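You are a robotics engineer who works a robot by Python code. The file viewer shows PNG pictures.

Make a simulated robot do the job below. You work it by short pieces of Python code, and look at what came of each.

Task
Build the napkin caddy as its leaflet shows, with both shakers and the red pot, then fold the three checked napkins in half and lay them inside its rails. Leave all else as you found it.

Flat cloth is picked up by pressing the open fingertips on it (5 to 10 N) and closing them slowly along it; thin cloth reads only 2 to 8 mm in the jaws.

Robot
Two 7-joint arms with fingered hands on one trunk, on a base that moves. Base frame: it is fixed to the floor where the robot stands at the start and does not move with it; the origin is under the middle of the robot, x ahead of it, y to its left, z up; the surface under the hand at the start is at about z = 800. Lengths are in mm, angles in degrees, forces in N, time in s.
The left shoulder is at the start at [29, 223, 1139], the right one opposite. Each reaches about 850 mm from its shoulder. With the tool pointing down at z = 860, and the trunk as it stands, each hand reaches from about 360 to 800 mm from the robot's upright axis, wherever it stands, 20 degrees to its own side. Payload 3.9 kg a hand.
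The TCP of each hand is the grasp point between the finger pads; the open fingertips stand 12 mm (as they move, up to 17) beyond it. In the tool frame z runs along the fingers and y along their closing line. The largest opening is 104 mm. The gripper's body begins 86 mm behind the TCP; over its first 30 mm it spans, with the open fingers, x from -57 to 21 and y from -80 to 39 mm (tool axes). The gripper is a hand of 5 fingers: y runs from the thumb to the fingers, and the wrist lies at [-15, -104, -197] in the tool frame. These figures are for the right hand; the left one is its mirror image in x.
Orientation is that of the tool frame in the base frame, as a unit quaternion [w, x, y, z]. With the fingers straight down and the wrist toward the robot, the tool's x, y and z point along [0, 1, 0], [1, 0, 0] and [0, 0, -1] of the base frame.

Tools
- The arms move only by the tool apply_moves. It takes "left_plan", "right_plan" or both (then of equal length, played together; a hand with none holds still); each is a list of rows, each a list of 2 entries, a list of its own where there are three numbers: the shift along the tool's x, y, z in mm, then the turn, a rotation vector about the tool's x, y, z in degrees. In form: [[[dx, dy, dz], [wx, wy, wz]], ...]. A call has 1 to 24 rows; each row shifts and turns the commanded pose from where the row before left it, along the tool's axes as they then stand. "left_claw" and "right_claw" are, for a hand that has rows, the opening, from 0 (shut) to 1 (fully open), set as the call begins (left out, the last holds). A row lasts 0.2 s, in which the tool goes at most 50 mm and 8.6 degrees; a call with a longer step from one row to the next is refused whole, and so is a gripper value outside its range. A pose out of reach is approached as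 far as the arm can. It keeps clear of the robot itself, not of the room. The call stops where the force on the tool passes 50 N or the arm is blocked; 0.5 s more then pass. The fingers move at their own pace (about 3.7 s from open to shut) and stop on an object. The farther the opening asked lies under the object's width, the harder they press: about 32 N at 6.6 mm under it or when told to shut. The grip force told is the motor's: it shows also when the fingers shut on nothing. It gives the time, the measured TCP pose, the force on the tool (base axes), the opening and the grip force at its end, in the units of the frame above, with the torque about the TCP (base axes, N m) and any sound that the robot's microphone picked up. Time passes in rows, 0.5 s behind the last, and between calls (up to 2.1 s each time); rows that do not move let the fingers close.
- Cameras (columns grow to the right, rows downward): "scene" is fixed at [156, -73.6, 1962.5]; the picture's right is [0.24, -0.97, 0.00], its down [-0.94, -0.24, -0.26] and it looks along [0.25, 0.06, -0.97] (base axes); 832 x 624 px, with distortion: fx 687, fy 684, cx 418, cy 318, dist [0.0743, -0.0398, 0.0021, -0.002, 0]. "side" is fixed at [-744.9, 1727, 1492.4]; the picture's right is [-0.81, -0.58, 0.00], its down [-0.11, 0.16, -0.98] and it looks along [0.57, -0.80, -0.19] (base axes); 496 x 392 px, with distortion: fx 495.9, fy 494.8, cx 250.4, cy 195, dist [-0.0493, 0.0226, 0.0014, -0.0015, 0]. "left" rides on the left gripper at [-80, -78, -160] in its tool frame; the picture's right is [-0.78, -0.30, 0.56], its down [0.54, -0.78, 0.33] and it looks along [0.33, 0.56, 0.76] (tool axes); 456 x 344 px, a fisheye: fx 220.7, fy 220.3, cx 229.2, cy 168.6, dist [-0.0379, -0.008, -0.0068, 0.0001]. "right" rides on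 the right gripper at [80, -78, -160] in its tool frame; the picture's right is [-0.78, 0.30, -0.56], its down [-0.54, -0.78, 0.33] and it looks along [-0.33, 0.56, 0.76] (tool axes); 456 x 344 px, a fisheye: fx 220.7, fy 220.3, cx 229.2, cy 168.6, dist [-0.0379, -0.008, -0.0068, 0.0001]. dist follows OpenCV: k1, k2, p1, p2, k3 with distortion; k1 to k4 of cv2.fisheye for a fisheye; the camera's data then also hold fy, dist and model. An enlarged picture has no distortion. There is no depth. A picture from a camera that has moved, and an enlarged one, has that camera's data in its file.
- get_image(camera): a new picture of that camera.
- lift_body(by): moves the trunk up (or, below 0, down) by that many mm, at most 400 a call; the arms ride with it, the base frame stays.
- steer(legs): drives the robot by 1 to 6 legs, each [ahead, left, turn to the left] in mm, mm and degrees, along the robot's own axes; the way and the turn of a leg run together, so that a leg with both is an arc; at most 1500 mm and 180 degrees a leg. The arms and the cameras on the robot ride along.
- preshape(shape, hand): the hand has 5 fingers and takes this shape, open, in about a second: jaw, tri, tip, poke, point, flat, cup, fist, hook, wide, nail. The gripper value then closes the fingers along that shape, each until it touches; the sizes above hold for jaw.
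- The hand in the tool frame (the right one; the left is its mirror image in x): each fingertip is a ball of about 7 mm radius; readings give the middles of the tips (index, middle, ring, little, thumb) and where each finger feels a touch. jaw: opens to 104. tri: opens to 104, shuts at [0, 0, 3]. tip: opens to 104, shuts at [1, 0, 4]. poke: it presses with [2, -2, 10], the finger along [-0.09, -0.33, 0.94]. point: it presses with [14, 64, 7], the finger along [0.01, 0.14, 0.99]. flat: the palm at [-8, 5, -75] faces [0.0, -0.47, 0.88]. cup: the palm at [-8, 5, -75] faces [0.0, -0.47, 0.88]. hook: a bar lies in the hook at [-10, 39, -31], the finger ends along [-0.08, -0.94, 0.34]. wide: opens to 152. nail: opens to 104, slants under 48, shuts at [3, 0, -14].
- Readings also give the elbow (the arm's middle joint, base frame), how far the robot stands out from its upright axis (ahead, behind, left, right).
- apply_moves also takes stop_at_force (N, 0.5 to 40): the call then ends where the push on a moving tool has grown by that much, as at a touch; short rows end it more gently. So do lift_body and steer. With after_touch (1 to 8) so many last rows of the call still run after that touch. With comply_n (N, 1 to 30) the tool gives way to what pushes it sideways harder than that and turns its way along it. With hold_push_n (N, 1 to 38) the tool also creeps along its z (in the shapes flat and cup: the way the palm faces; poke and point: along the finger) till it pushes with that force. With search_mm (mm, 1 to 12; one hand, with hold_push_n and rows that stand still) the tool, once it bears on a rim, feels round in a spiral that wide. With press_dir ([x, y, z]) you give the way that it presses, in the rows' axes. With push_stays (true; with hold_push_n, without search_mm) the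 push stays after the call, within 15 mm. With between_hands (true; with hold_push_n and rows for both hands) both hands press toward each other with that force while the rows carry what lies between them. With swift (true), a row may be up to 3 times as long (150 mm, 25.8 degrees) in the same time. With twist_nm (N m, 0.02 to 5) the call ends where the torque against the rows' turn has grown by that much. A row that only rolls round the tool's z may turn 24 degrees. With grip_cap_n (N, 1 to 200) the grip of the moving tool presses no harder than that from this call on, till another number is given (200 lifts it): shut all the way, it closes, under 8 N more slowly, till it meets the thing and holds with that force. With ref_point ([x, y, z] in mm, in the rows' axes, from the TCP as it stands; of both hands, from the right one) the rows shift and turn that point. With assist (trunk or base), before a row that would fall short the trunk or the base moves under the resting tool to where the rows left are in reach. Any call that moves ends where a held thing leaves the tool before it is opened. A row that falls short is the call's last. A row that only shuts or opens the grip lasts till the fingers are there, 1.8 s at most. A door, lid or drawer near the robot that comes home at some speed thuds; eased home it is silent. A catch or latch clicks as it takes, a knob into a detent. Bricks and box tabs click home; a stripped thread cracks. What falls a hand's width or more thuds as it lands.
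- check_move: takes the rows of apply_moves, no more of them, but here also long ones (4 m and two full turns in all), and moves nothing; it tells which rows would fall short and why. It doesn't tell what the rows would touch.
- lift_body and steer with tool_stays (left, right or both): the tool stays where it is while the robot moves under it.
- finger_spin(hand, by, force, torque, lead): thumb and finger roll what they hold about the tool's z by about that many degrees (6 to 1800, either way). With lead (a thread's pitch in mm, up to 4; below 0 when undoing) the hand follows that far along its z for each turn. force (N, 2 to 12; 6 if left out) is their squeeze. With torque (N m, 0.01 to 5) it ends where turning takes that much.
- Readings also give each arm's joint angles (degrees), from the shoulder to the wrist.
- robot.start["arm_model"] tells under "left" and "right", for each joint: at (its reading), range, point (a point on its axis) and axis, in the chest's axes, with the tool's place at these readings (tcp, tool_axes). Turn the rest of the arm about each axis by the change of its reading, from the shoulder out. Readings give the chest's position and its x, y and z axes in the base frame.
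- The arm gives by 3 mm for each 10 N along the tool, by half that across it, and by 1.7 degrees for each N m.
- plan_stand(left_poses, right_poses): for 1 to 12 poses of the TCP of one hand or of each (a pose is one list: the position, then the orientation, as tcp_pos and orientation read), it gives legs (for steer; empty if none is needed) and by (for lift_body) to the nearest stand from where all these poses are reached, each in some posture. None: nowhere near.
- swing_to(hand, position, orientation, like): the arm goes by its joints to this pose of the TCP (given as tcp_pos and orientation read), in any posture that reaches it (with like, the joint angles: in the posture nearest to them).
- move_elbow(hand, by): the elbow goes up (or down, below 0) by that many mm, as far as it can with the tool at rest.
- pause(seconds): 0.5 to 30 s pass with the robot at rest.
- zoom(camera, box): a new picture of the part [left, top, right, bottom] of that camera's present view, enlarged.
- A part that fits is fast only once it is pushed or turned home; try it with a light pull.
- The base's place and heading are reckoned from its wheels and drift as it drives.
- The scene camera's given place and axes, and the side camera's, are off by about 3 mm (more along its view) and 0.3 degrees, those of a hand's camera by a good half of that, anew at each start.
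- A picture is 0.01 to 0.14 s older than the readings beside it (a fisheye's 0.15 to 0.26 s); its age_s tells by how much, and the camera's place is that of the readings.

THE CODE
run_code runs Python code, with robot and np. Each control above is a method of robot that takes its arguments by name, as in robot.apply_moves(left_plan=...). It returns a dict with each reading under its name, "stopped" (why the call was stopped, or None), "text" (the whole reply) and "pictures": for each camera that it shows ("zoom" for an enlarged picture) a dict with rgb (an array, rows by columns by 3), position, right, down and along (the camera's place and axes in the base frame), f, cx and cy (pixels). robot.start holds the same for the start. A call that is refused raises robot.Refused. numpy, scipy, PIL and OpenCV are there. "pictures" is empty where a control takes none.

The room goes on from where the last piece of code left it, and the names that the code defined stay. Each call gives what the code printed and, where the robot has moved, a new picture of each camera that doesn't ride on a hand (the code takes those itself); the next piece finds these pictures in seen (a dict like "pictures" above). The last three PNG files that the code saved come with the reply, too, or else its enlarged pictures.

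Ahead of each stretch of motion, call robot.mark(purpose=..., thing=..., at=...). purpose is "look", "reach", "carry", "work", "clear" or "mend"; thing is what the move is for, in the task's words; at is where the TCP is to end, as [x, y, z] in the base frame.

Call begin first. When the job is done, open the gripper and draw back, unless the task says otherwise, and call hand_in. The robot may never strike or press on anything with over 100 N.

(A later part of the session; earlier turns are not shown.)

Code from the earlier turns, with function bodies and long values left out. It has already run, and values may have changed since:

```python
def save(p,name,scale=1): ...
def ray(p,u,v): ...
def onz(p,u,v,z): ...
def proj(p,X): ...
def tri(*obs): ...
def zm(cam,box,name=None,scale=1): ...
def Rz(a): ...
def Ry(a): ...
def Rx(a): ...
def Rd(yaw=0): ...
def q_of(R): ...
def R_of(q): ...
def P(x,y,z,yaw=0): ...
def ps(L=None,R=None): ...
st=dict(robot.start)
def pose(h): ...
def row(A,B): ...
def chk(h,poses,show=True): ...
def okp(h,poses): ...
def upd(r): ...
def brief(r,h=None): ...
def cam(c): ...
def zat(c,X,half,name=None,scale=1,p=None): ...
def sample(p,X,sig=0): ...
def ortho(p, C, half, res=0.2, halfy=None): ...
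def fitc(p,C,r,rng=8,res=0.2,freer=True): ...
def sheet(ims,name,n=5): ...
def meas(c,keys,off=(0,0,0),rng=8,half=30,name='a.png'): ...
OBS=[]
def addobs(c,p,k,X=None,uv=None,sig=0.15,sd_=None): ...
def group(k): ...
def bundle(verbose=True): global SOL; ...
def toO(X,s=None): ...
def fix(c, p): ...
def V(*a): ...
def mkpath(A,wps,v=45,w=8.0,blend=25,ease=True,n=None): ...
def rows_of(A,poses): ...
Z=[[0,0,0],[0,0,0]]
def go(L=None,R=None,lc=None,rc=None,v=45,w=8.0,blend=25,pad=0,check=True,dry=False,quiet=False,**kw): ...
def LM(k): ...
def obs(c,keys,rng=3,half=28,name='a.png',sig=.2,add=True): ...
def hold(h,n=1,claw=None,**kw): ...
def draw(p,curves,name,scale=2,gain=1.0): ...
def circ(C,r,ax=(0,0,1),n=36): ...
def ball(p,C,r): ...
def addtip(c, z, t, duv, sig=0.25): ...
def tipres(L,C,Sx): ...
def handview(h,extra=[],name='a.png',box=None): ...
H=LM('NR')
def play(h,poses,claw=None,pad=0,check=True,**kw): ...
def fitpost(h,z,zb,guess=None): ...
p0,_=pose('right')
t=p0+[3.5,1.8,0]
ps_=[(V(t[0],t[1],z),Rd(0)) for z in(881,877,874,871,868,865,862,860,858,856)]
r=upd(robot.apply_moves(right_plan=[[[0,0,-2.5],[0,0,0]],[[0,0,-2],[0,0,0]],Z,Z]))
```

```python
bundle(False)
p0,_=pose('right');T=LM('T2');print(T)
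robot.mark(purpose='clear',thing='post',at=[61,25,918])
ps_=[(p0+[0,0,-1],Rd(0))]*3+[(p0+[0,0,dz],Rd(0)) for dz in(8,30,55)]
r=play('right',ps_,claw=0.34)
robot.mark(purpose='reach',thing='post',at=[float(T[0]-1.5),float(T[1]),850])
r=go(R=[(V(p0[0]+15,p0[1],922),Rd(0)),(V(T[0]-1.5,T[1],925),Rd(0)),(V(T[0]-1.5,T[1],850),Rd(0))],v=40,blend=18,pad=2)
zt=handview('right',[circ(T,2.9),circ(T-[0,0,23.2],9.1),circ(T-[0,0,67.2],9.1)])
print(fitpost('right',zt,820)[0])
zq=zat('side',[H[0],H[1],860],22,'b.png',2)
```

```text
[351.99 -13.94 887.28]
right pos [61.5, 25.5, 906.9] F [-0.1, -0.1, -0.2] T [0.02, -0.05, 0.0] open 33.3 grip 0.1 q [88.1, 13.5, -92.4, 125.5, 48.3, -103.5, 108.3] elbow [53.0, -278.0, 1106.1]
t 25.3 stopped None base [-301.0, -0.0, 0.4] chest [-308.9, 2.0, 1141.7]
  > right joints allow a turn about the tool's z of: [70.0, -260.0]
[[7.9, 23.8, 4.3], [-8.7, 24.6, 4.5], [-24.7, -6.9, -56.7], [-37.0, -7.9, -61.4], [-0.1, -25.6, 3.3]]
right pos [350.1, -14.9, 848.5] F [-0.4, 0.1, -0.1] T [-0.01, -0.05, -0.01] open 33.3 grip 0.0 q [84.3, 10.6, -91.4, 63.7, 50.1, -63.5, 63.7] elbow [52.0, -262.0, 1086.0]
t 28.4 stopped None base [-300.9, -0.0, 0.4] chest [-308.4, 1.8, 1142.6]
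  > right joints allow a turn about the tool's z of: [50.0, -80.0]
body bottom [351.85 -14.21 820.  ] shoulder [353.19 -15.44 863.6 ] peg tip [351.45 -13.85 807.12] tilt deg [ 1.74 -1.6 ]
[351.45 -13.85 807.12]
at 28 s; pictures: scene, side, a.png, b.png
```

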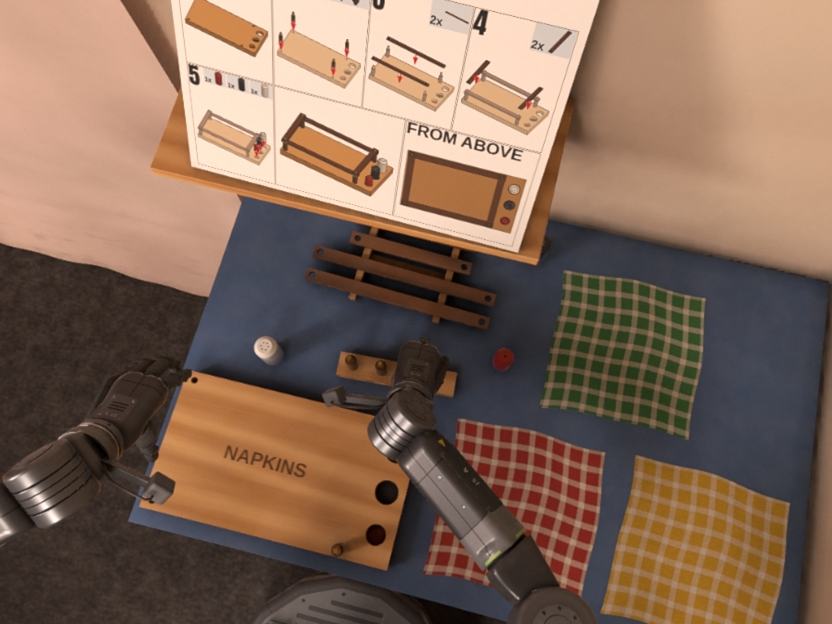

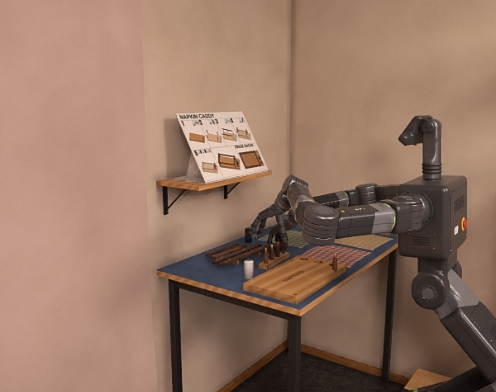

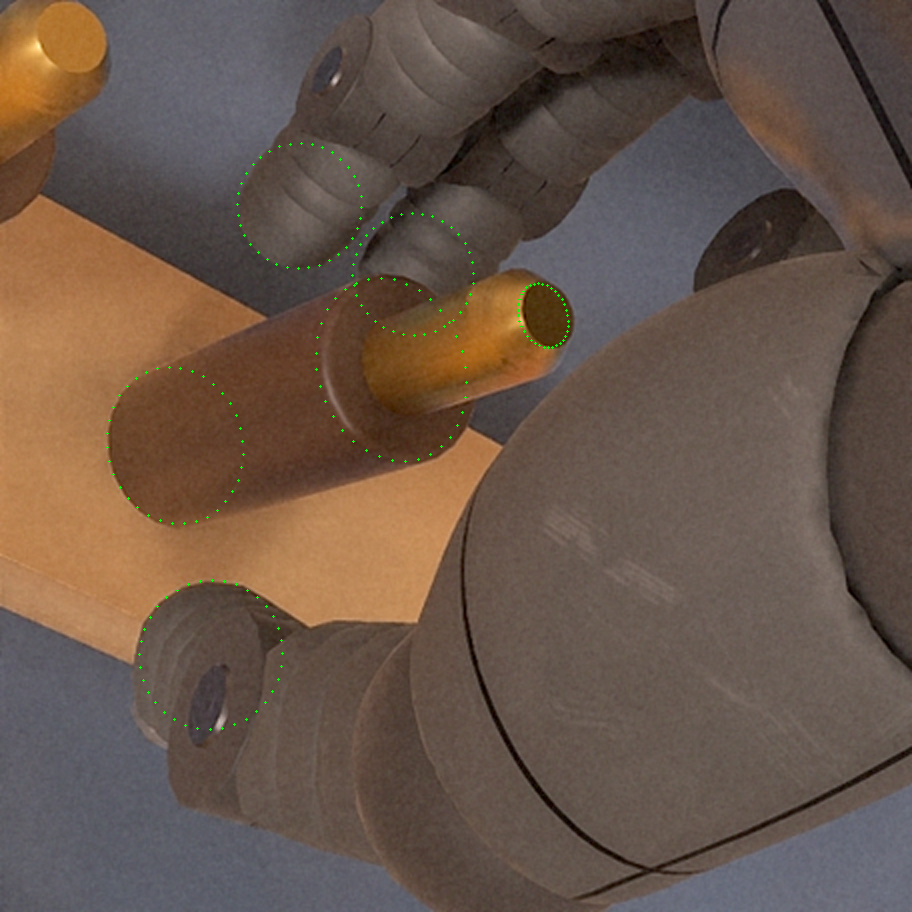

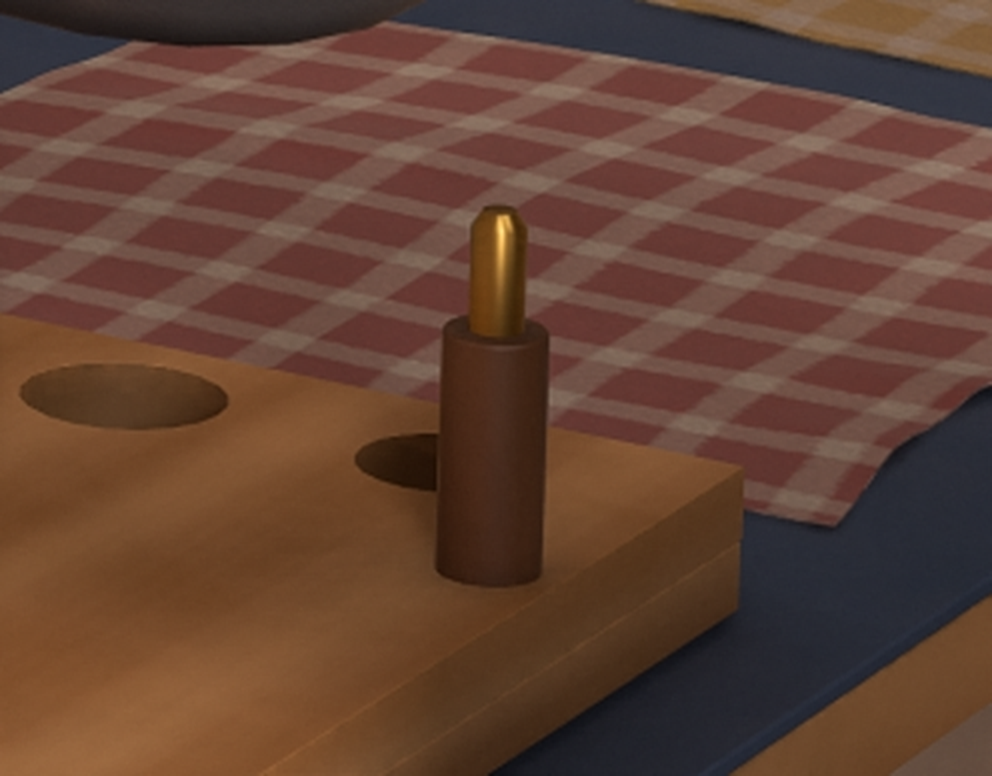

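```python
def fitpost(h,z,zb,guess=None):
    zf=fix(h,z);p0,_=pose(h);g=guess if guess is not None else p0[:2]+[0.8,0]
    cb,_,v1=fitc(zf,np.r_[g,zb],9.1,rng=3,freer=False);ct,_,v2=fitc(zf,np.r_[g,zb+45],9.05,rng=3,freer=False)
    tip=cb+(cb-ct)*13/45
    print('body bottom',cb,'shoulder',ct,'peg tip',tip,'tilt deg',np.degrees((ct-cb)[:2]/45))
    return tip,cb,ct,[v1,v2]
r=hold('right',6,0.0,grip_cap_n=10)
zg=pose('right')[0][2]-820
H=LM('FR')
robot.mark(purpose='carry',thing='post',at=[float(H[0]-.5),float(H[1]),830+zg])
p0,R_=pose('right')
ps_=[(p0+[0,0,dz],R_) for dz in(4,10,18,30)]
ps_+=mkpath(ps_[-1],[(p0+[-10,0,46],Rd(0)),(V(H[0]+25,H[1]-12,895),Rd(0)),(V(H[0]-.5,H[1]+.5,830+zg+24),Rd(0))],v=35,ease=True)
r=play('right',ps_,pad=3)
p0,R_=pose('right');X=p0+[1,0,67-zg]
zt=handview('right',[circ(X,2.9),circ(X-[0,0,22],9.1),circ(X-[0,0,67],9.1),circ(H,5.6)],box=[170,160,290,280])
tip,cb,ct,vs=fitpost('right',zt,p0[2]-zg)
o=obs('right',['FR'],name=None,sig=.2);print('shift',o['FR']-tip)
zq=zat('side',[H[0],H[1],860],22,'b.png',2);print(proj(fix('side',zq),[o['FR'],tip,cb,ct])*2)
```

```text
right pos [349.9, -14.7, 848.5] F [-0.1, 0.1, 0.1] T [-0.01, -0.01, 0.0] open 11.6 grip 10.2 q [84.3, 10.6, -91.4, 63.8, 50.0, -63.6, 63.8] elbow [52.0, -262.0, 1086.0]
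t 30.9 stopped None base [-300.9, -0.0, 0.4] chest [-308.4, 1.9, 1142.6]
  > right joints allow a turn about the tool's z of: [50.0, -80.0]
[[8.7, 13.8, 4.3], [-8.6, 12.9, 4.3], [-24.8, -4.9, -64.8], [-37.2, -5.3, -69.6], [0.1, -14.0, 3.1]]
right pos [256.2, 25.7, 882.4] F [-0.3, -0.1, -0.2] T [0.02, -0.03, 0.01] open 11.6 grip 10.1 q [88.4, 13.2, -93.2, 87.6, 48.1, -77.4, 80.8] elbow [53.0, -276.0, 1107.0]
t 33.4 stopped None base [-300.9, -0.0, 0.4] chest [-308.3, 1.9, 1141.4]
  > right joints allow a turn about the tool's z of: [90.0, -130.0]
[[8.7, 13.8, 4.3], [-8.6, 12.9, 4.3], [-24.7, -5.0, -66.1], [-37.2, -5.3, -69.6], [0.1, -14.0, 3.1]]
body bottom [257.17  26.41 853.9 ] shoulder [257.86  26.46 898.9 ] peg tip [256.96  26.39 840.9 ] tilt deg [0.89 0.07]
right FR [256.46  24.69 830.19] d [ 0.06 -0.06] 5.57
shift [ -0.5   -1.7  -10.71]
[[499.48 560.19]
 [493.24 506.56]
 [493.25 438.81]
 [493.3  203.09]]
at 33 s; pictures: scene, side, a.png, b.png
```

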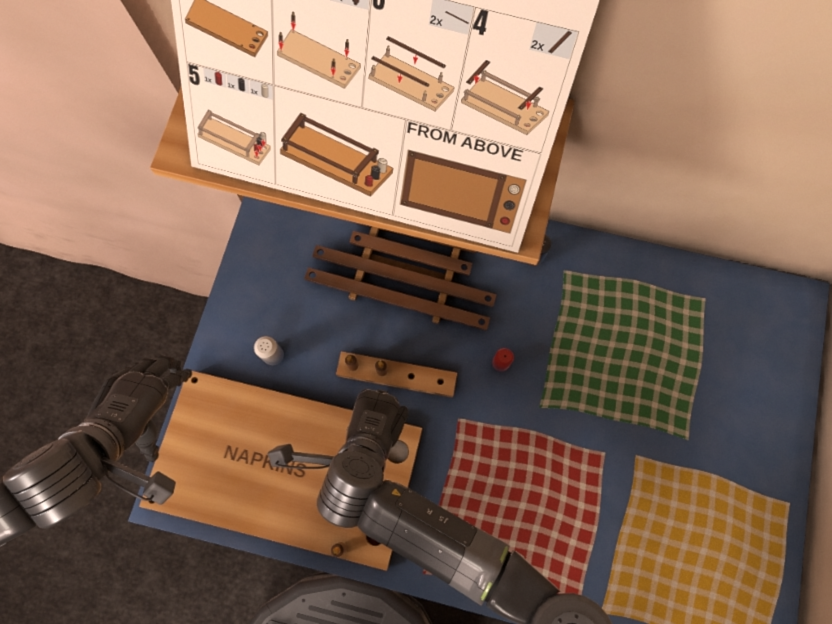

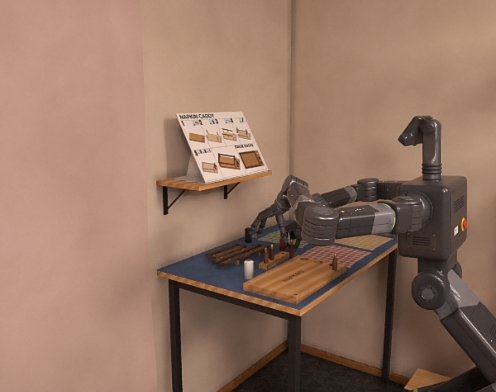

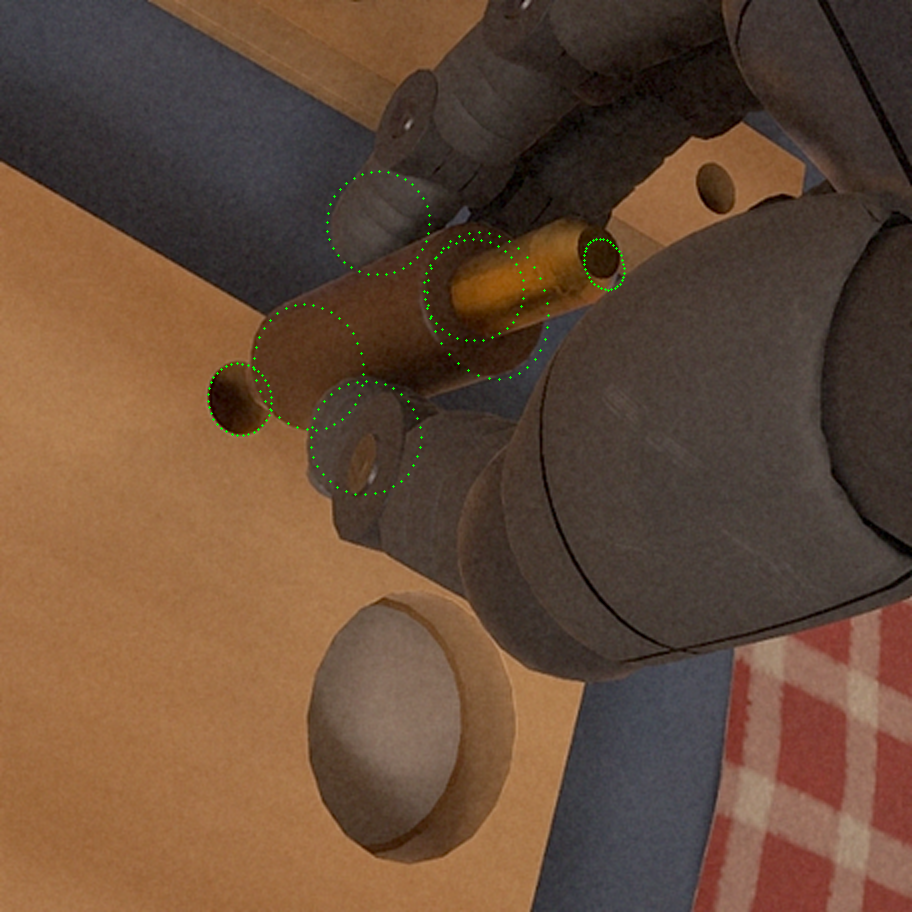

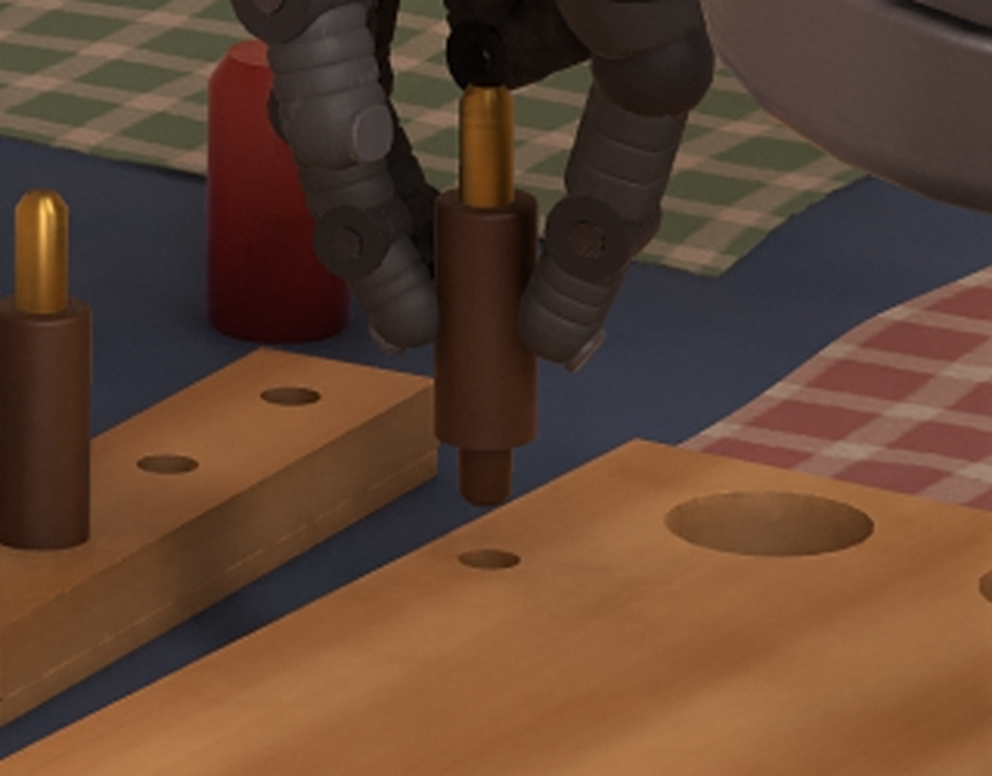

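```python
def seat(h,shift,zend,f=7):
    p0,R_=pose(h);t=p0+np.r_[shift,0]
    zs_=list(np.arange(p0[2]-4,zend+2,-3.5))+[zend+1,zend-1,zend-3]
    return play(h,[(V(t[0],t[1],z),R_) for z in zs_],stop_at_force=f)
r=seat('right',[-.4,-1.4],830+zg)
zq=zat('side',[H[0],H[1],860],22,'b.png',2)
```

```text
right pos [255.4, 24.0, 857.4] F [-0.5, -0.6, 3.1] T [-0.01, -0.05, -0.02] open 11.3 grip 10.3 q [85.8, 13.2, -94.3, 86.9, 45.4, -75.7, 81.7] elbow [51.0, -276.0, 1092.0]
t 35.5 stopped None base [-300.9, -0.0, 0.4] chest [-308.7, 1.8, 1141.4]
  > right joints allow a turn about the tool's z of: [90.0, -130.0]
[[8.7, 13.8, 4.3], [-9.5, 11.1, 3.9], [-24.7, -5.0, -66.1], [-37.2, -5.3, -69.6], [0.1, -14.0, 3.1]]
at 35 s; pictures: scene, side, b.png
```

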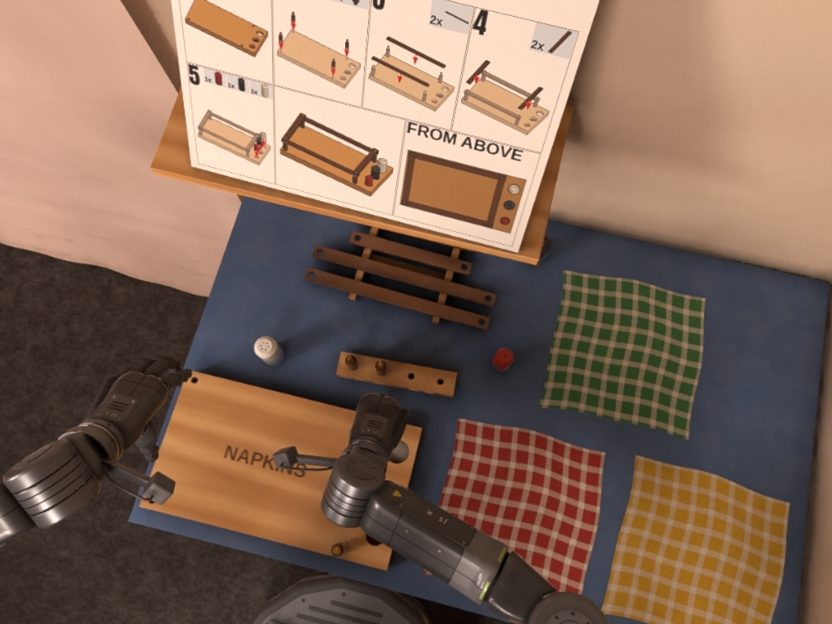

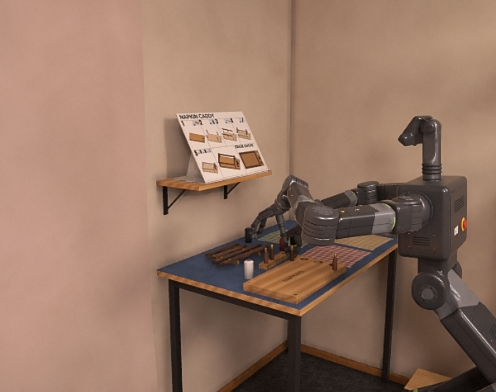

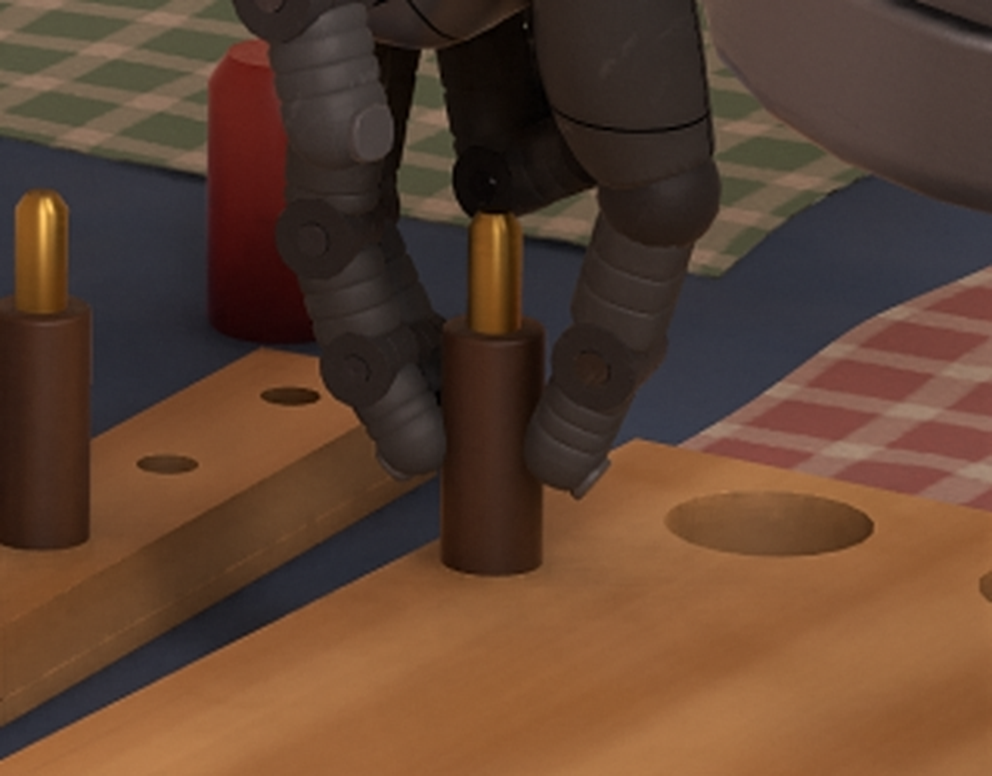

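```python
def release(h,claw,rise=58,wait=3):
    p0,R_=pose(h)
    return play(h,[(p0,R_)]*wait+[(p0+[0,0,dz],R_) for dz in(8,rise*.55,rise)],claw=claw,pad=1)
robot.mark(purpose='clear',thing='post',at=[255,24,916])
r=release('right',0.34)
T=LM('T0')
robot.mark(purpose='reach',thing='post',at=[float(T[0]-1.5),float(T[1]),850])
r=upd(robot.preshape(shape='tri',hand='left'))
r=go(L=[(V(T[0]-1.5,T[1]+10,935),Rd(0)),(V(T[0]-1.5,T[1],912),Rd(0))],R=[(V(250,-30,945),Rd(0)),(V(220,-210,960),Rd(0))],lc=0.34,v=32,pad=3)
zt=handview('left',[circ(T,2.9),circ(T-[0,0,22],9.1),circ(T-[0,0,67],9.1),circ(LM('T1'),2.9)],box=[170,160,300,290])
```

```text
right pos [254.4, 23.8, 913.6] F [-0.3, 0.0, -0.1] T [0.01, -0.05, -0.01] open 35.7 grip 0.1 q [91.3, 13.9, -91.4, 89.1, 51.1, -79.7, 79.6] elbow [54.0, -280.0, 1124.0]
t 38.1 stopped None base [-300.9, -0.0, 0.4] chest [-308.4, 2.0, 1140.7]
  > right joints allow a turn about the tool's z of: [90.0, -130.0]
[[8.5, 25.7, 3.7], [-9.4, 24.1, 4.2], [-25.0, -7.1, -55.5], [-36.0, -9.0, -62.0], [0.2, -26.2, 3.3]]
left pos [344.9, 87.1, 912.5] F [0.2, -0.2, -0.1] T [0.02, 0.0, 0.02] open 35.4 grip 0.1 q [87.7, 22.0, -85.0, 74.8, 53.3, -69.5, 57.8] elbow [38.0, 329.0, 1108.0]
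right pos [219.8, -210.0, 959.5] F [-0.3, 0.2, 0.3] T [-0.03, -0.03, -0.02] open 35.7 grip 0.1 q [94.1, 53.9, -86.8, 112.8, 59.1, -74.3, 62.9] elbow [-59.0, -475.0, 1141.0]
t 42.5 stopped None base [-300.9, -0.0, 0.4] chest [-307.8, -0.7, 1141.3]
  > left joints allow a turn about the tool's z of: [80.0, -80.0]
  > right joints allow a turn about the tool's z of: [130.0, -200.0]
at 43 s; pictures: scene, side, a.png
```

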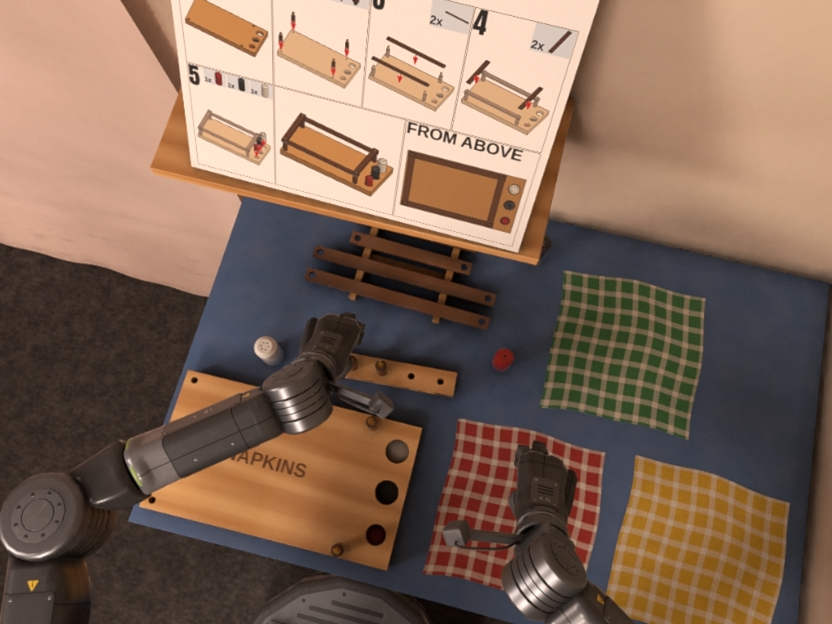

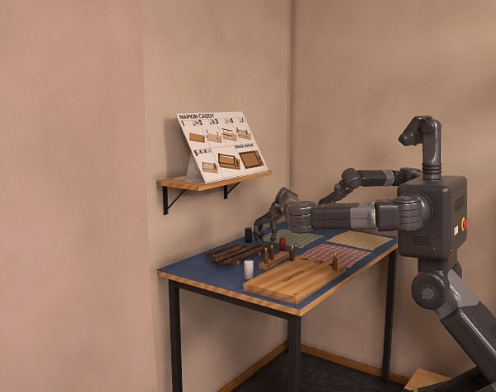

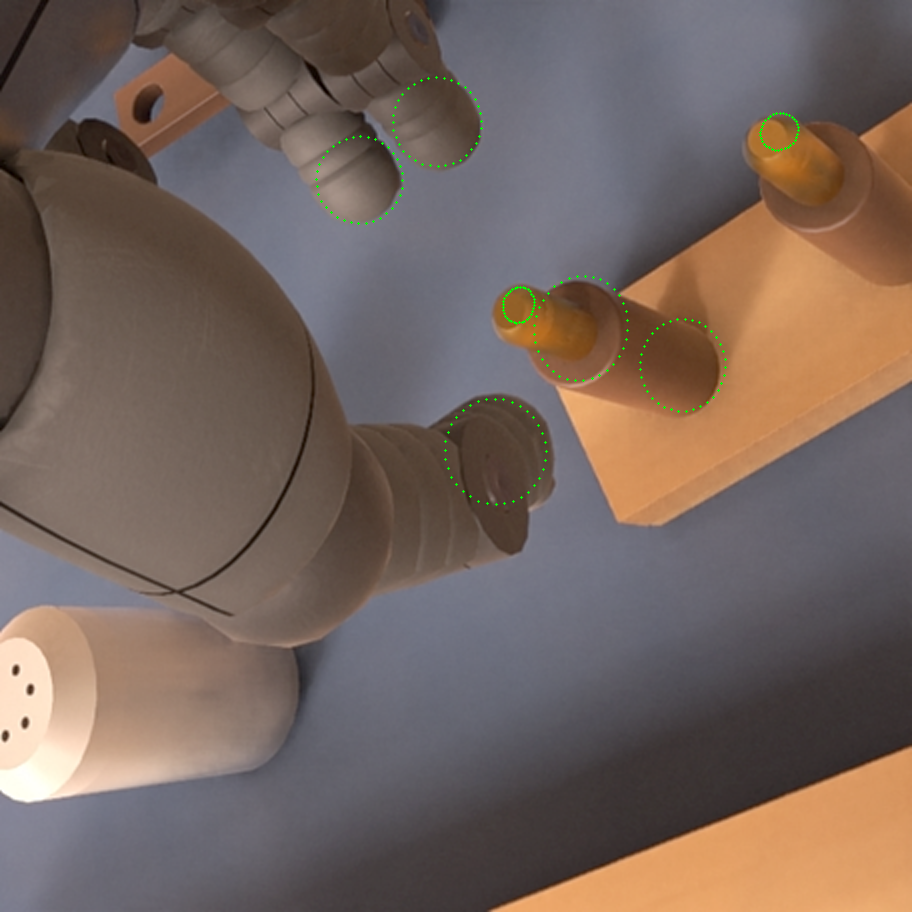

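```python
addtip('left',zt,st['left_fingertips'][0],(0.3,0.3));addtip('left',zt,st['left_fingertips'][1],(0,0));addtip('left',zt,st['left_fingertips'][4],(1,-1))
addobs('left',zt,'T0',uv=(515.5/2,307.5/2),sig=.25);addobs('left',zt,'T1',uv=(774.5/2,134.5/2),sig=.25)
o=obs('left',['PW','L1l','L1r','L2r','S1r','S2r'],name='c.png',sig=.3)
bundle(False);T=onz(fix('left',zt),515.5/2,307.5/2,887.3);print(T,LM('T0'),LM('T1'),LM('NL'),LM('FL'))
r=go(L=[(V(T[0]-1.3,T[1],895),Rd(0)),(V(T[0]-1.3,T[1],849),Rd(0))],v=25,blend=10)
r=hold('left',6,0.0,grip_cap_n=10)
```

```text
left PW [224.54 -21.02 830.19] d [0.08 2.32] 19.39
left L1l [483.88 199.44 822.01] d [0.02 2.06] 5.97
left L1r [ 473.39 -106.55  822.01] d [-0.1   2.38] 5.98
left L2r [ 517.33 -108.07  822.01] d [-0.2   2.39] 5.97
left S1r [563.15 -54.59 822.01] d [-0.14  2.2 ] 5.93
left S2r [607.21 -55.99 822.01] d [-0.41  2.74] 5.91
[345.4   86.74 887.3 ] [345.04  86.62 888.29] [348.18  36.6  888.29] [ 59.3  331.12 831.66] [255.38 331.42 831.66]
left pos [344.1, 86.5, 848.3] F [0.0, -0.2, 0.1] T [0.03, -0.01, 0.02] open 35.4 grip 0.1 q [82.3, 21.3, -88.0, 72.7, 48.6, -63.3, 60.4] elbow [34.0, 325.0, 1079.0]
t 43.8 stopped None base [-300.9, -0.0, 0.4] chest [-308.0, -0.9, 1142.3]
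  > left joints allow a turn about the tool's z of: [80.0, -70.0]
left pos [343.9, 86.7, 848.1] F [0.3, 0.0, 0.0] T [0.03, -0.02, 0.02] open 11.9 grip 9.9 q [82.2, 21.3, -88.0, 72.7, 48.5, -63.3, 60.5] elbow [34.0, 325.0, 1078.0]
t 46.3 stopped None base [-300.9, -0.0, 0.4] chest [-308.0, -0.8, 1142.3]
  > left joints allow a turn about the tool's z of: [80.0, -70.0]
[[-8.9, 11.0, 3.6], [7.9, 11.6, 3.7], [24.7, -6.1, -64.2], [36.5, -6.5, -68.9], [-1.0, -14.4, 3.3]]
at 46 s; pictures: scene, side, c.png
```

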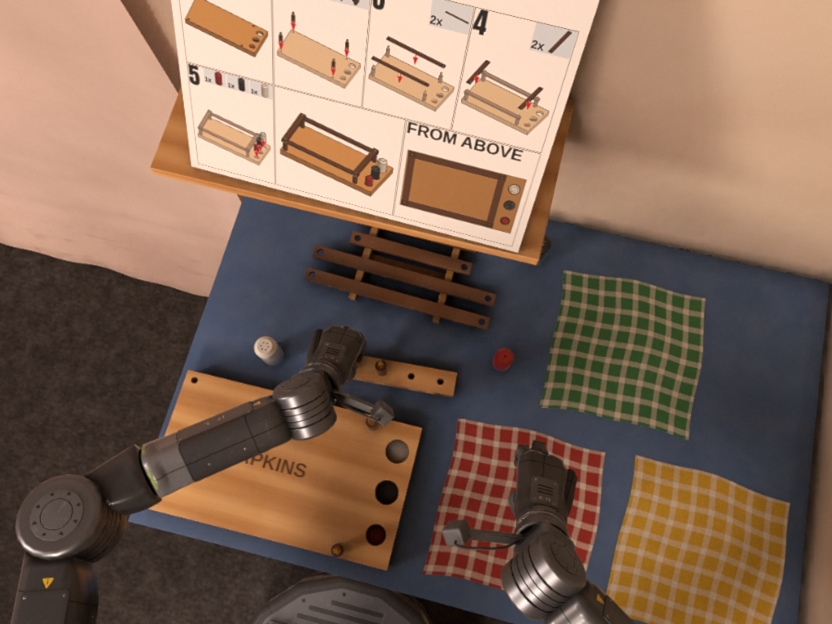

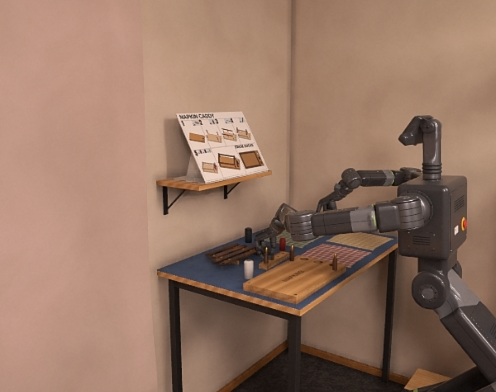

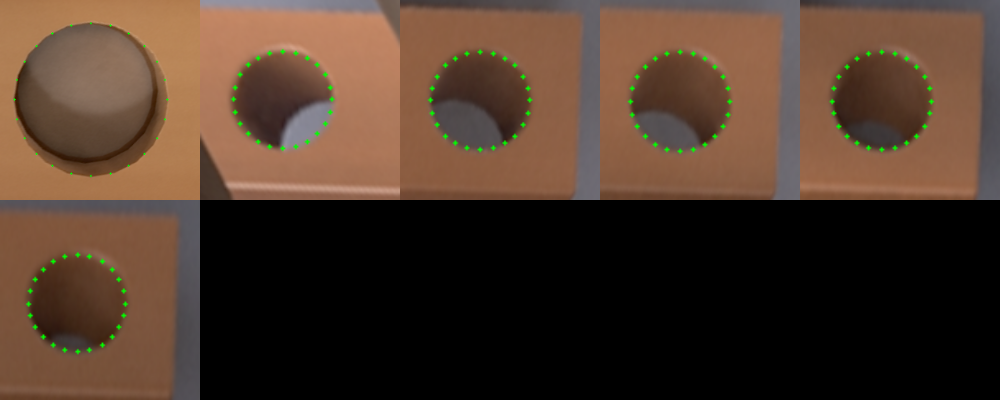

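```python
def carrypost(h,key,via):
    global zg,H,zt,tip,zq
    p0,R_=pose(h);zg=p0[2]-820;H=LM(key);H[2]=830
    robot.mark(purpose='carry',thing='post',at=[float(H[0]-.5),float(H[1]),830+zg])
    ps_=[(p0+[0,0,dz],R_) for dz in(4,10,18,30)]
    ps_+=mkpath(ps_[-1],[(p0+[-8,0,48],Rd(0))]+[(V(*v),Rd(0)) for v in via]+[(V(H[0]-.5,H[1],830+zg+24),Rd(0))],v=42,ease=True)
    r=play(h,ps_,pad=3)
    p0,R_=pose(h);X=p0+[1,0,67-zg]
    zt=handview(h,[circ(X,2.9),circ(X-[0,0,22],9.1),circ(X-[0,0,67],9.1),circ(H,5.6)],box=[168,160,288,280])
    tip,cb,ct,vs=fitpost(h,zt,p0[2]-zg)
    c,rr,v=fitc(fix(h,zt),H,5.6,rng=3,freer=False);print('hole',c,'shift',c-tip)
    zq=zat('side',[H[0],H[1],860],22,'b.png',2);print(proj(fix('side',zq),[c,tip,cb,ct])*2)
    sheet(vs+[v],'c.png')
carrypost('left','NL',[(85,310,900)])
```

```text
left pos [59.2, 330.7, 881.8] F [0.2, 0.0, -0.2] T [-0.01, 0.02, 0.0] open 11.9 grip 9.6 q [77.7, 91.4, -88.4, 138.2, 47.5, -57.4, 59.5] elbow [-261.0, 551.0, 1136.0]
t 50.7 stopped None base [-300.9, -0.0, 0.4] chest [-309.5, 0.7, 1140.6]
  > left joints allow a turn about the tool's z of: [230.0, -110.0]
[[-8.9, 11.0, 3.6], [7.9, 11.6, 3.7], [25.2, -3.5, -65.7], [36.3, -5.0, -71.4], [-1.0, -14.4, 3.3]]
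body bottom [ 59.17 330.56 853.7 ] shoulder [ 59.42 330.7  898.7 ] peg tip [ 59.09 330.52 840.7 ] tilt deg [0.32 0.17]
hole [ 60.49 330.72 830.  ] shift [  1.39   0.19 -10.7 ]
[[486.19 596.22]
 [495.72 533.05]
 [496.58 454.11]
 [499.61 179.04]]
at 51 s; pictures: scene, side, a.png, b.png, c.png
```

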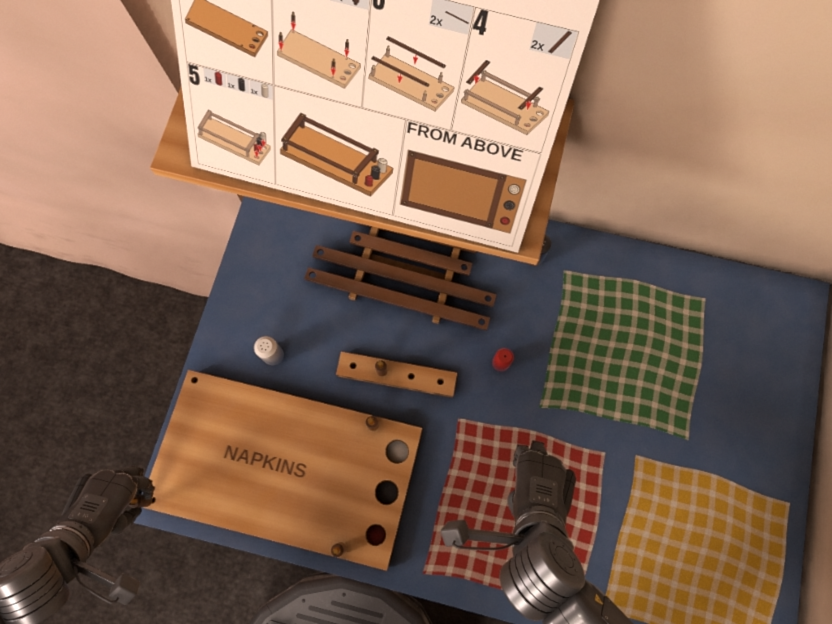

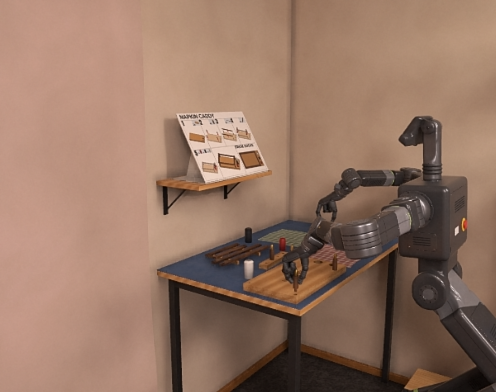

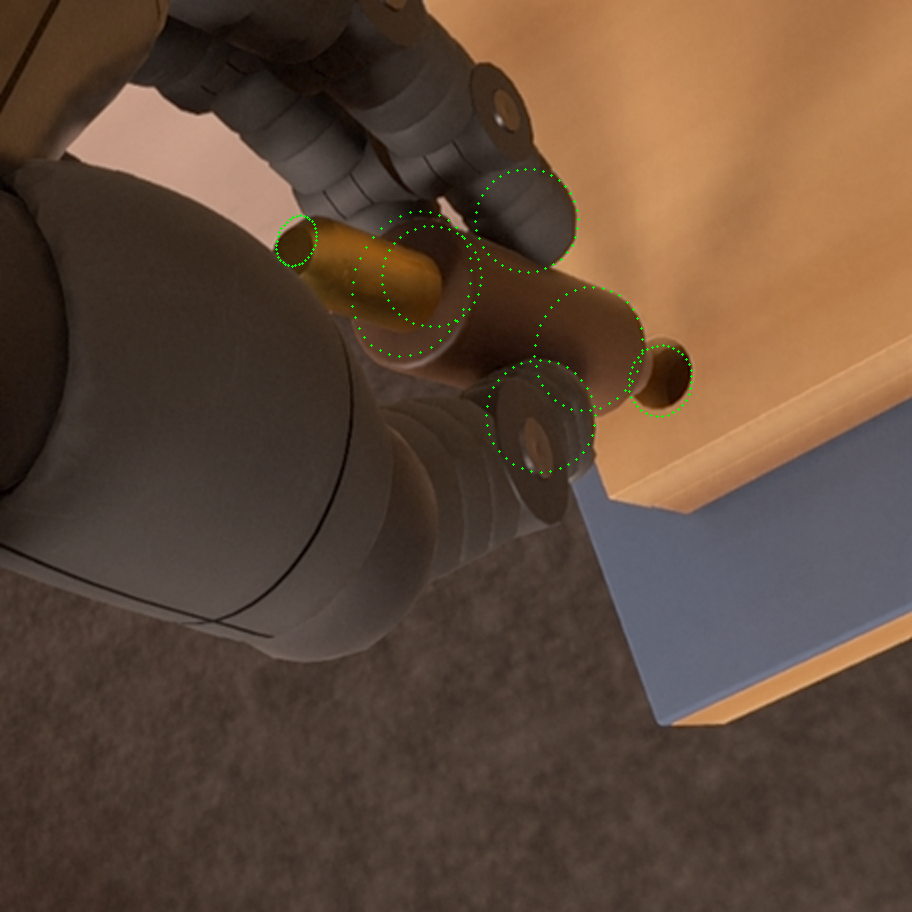

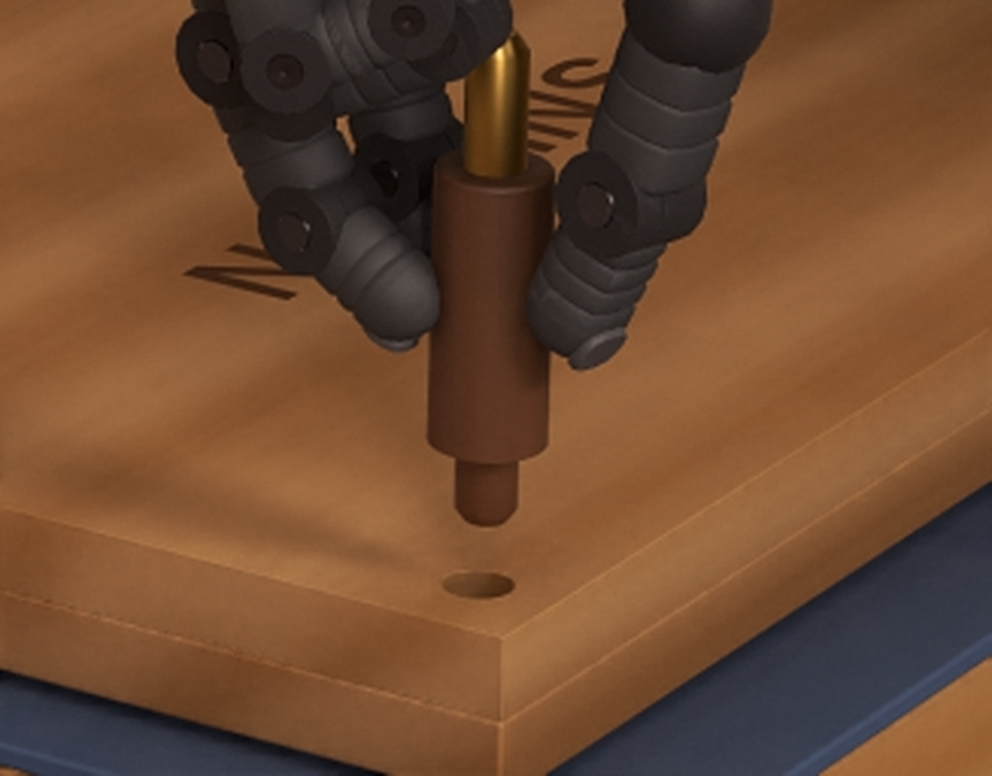

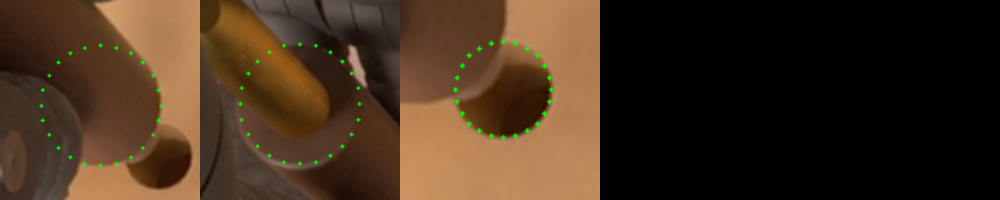

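```python
r=seat('left',[1.4,0.1],830+zg)
zq=zat('side',[H[0],H[1],860],22,'b.png',2)
```

```text
left pos [61.2, 330.6, 857.0] F [0.5, 0.2, 4.1] T [0.03, 0.03, 0.01] open 11.9 grip 10.3 q [74.4, 89.9, -90.7, 136.6, 41.4, -54.5, 62.7] elbow [-253.0, 551.0, 1131.0]
t 52.9 stopped None base [-300.9, -0.0, 0.4] chest [-309.8, 0.5, 1140.7]
  > left joints allow a turn about the tool's z of: [230.0, -110.0]
[[-8.9, 11.0, 3.6], [7.6, 11.8, 3.6], [25.2, -3.5, -65.7], [36.3, -5.0, -71.4], [1.2, -15.0, 3.3]]
at 53 s; pictures: scene, side, b.png
```

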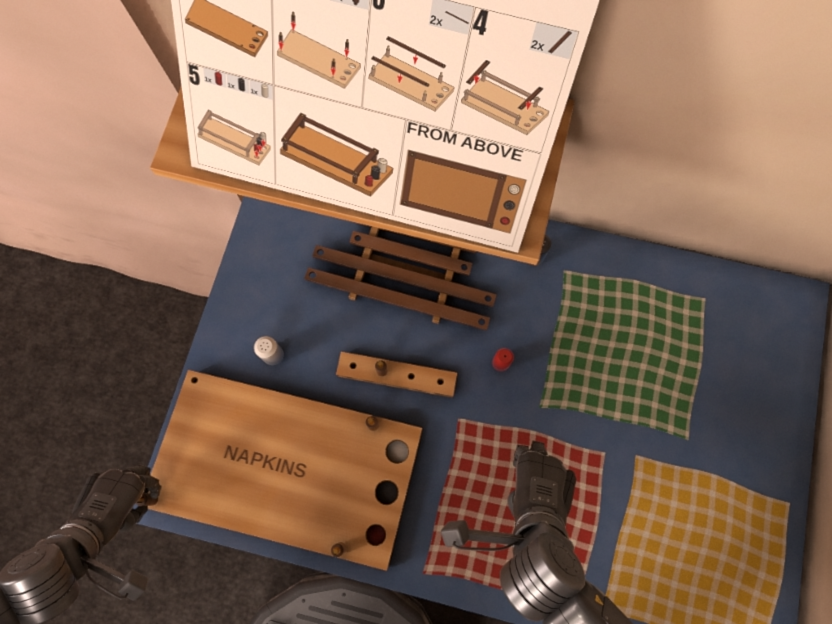

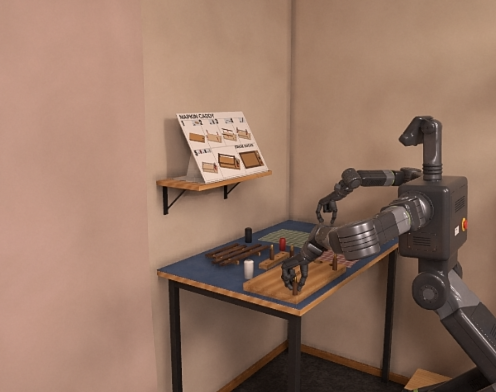

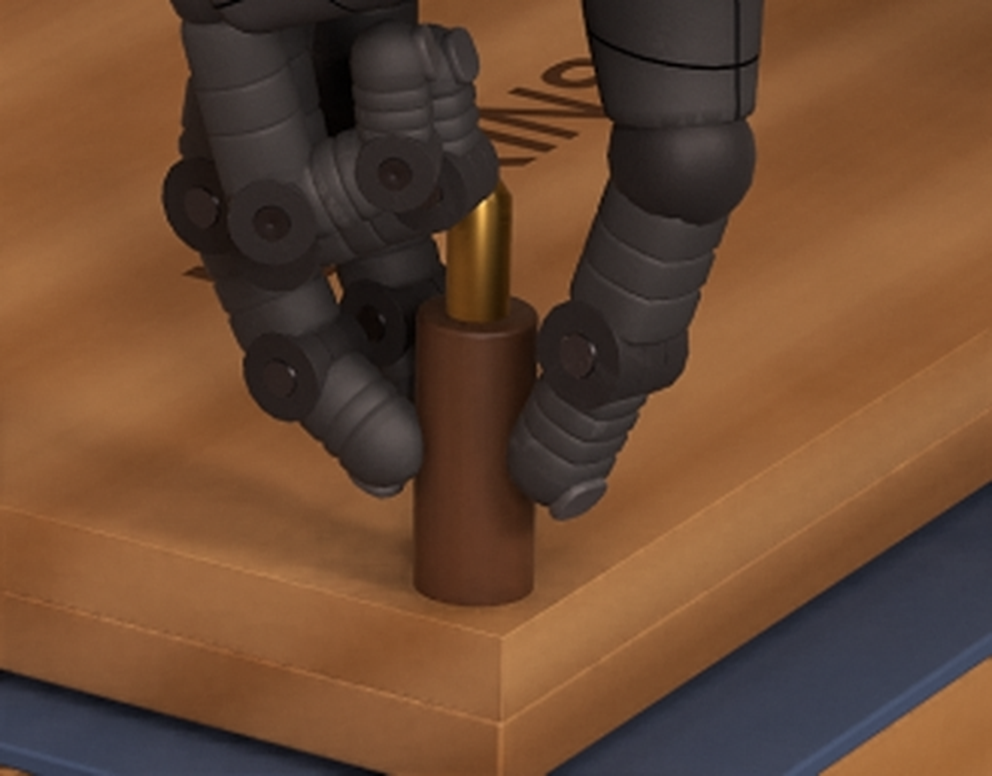

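```python
robot.mark(purpose='clear',thing='post',at=[61,331,915])
r=release('left',0.34)
T=V(348.4,36.7,887.3);p0,_=pose('left')
robot.mark(purpose='reach',thing='post',at=[float(T[0]-1),float(T[1]),849])
r=go(L=[(V(p0[0]+15,p0[1]-12,925),Rd(0)),(V(T[0]-1,T[1],927),Rd(0)),(V(T[0]-1,T[1],849),Rd(0))],v=42,blend=16,pad=2)
zt=handview('left',[circ(T,2.9),circ(T-[0,0,22],9.1),circ(T-[0,0,67],9.1)])
print(fitpost('left',zt,820)[0])
```

```text
left pos [61.3, 330.5, 913.1] F [0.1, -0.1, -0.1] T [0.02, -0.01, 0.02] open 34.8 grip 0.1 q [79.8, 92.0, -82.9, 138.9, 55.0, -61.4, 56.0] elbow [-264.0, 551.0, 1139.0]
t 56.1 stopped None base [-300.9, -0.0, 0.4] chest [-309.5, 0.7, 1140.6]
  > left joints allow a turn about the tool's z of: [220.0, -110.0]
[[-7.8, 24.4, 4.3], [8.1, 23.8, 3.9], [25.6, -7.7, -55.9], [35.7, -9.1, -61.8], [0.2, -25.0, 3.3]]
left pos [346.9, 36.7, 849.3] F [0.2, -0.3, 0.2] T [0.04, 0.03, 0.02] open 34.8 grip 0.0 q [82.0, 13.8, -86.5, 67.5, 46.9, -65.6, 61.6] elbow [45.0, 283.0, 1072.0]
t 59.8 stopped None base [-300.9, -0.0, 0.4] chest [-307.4, -1.1, 1140.0]
  > left joints allow a turn about the tool's z of: [80.0, -60.0]
body bottom [347.56  36.57 820.  ] shoulder [348.32  36.88 865.  ] peg tip [347.34  36.48 807.  ] tilt deg [0.96 0.4 ]
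[347.34  36.48 807.  ]
at 60 s; pictures: scene, side, a.png
```

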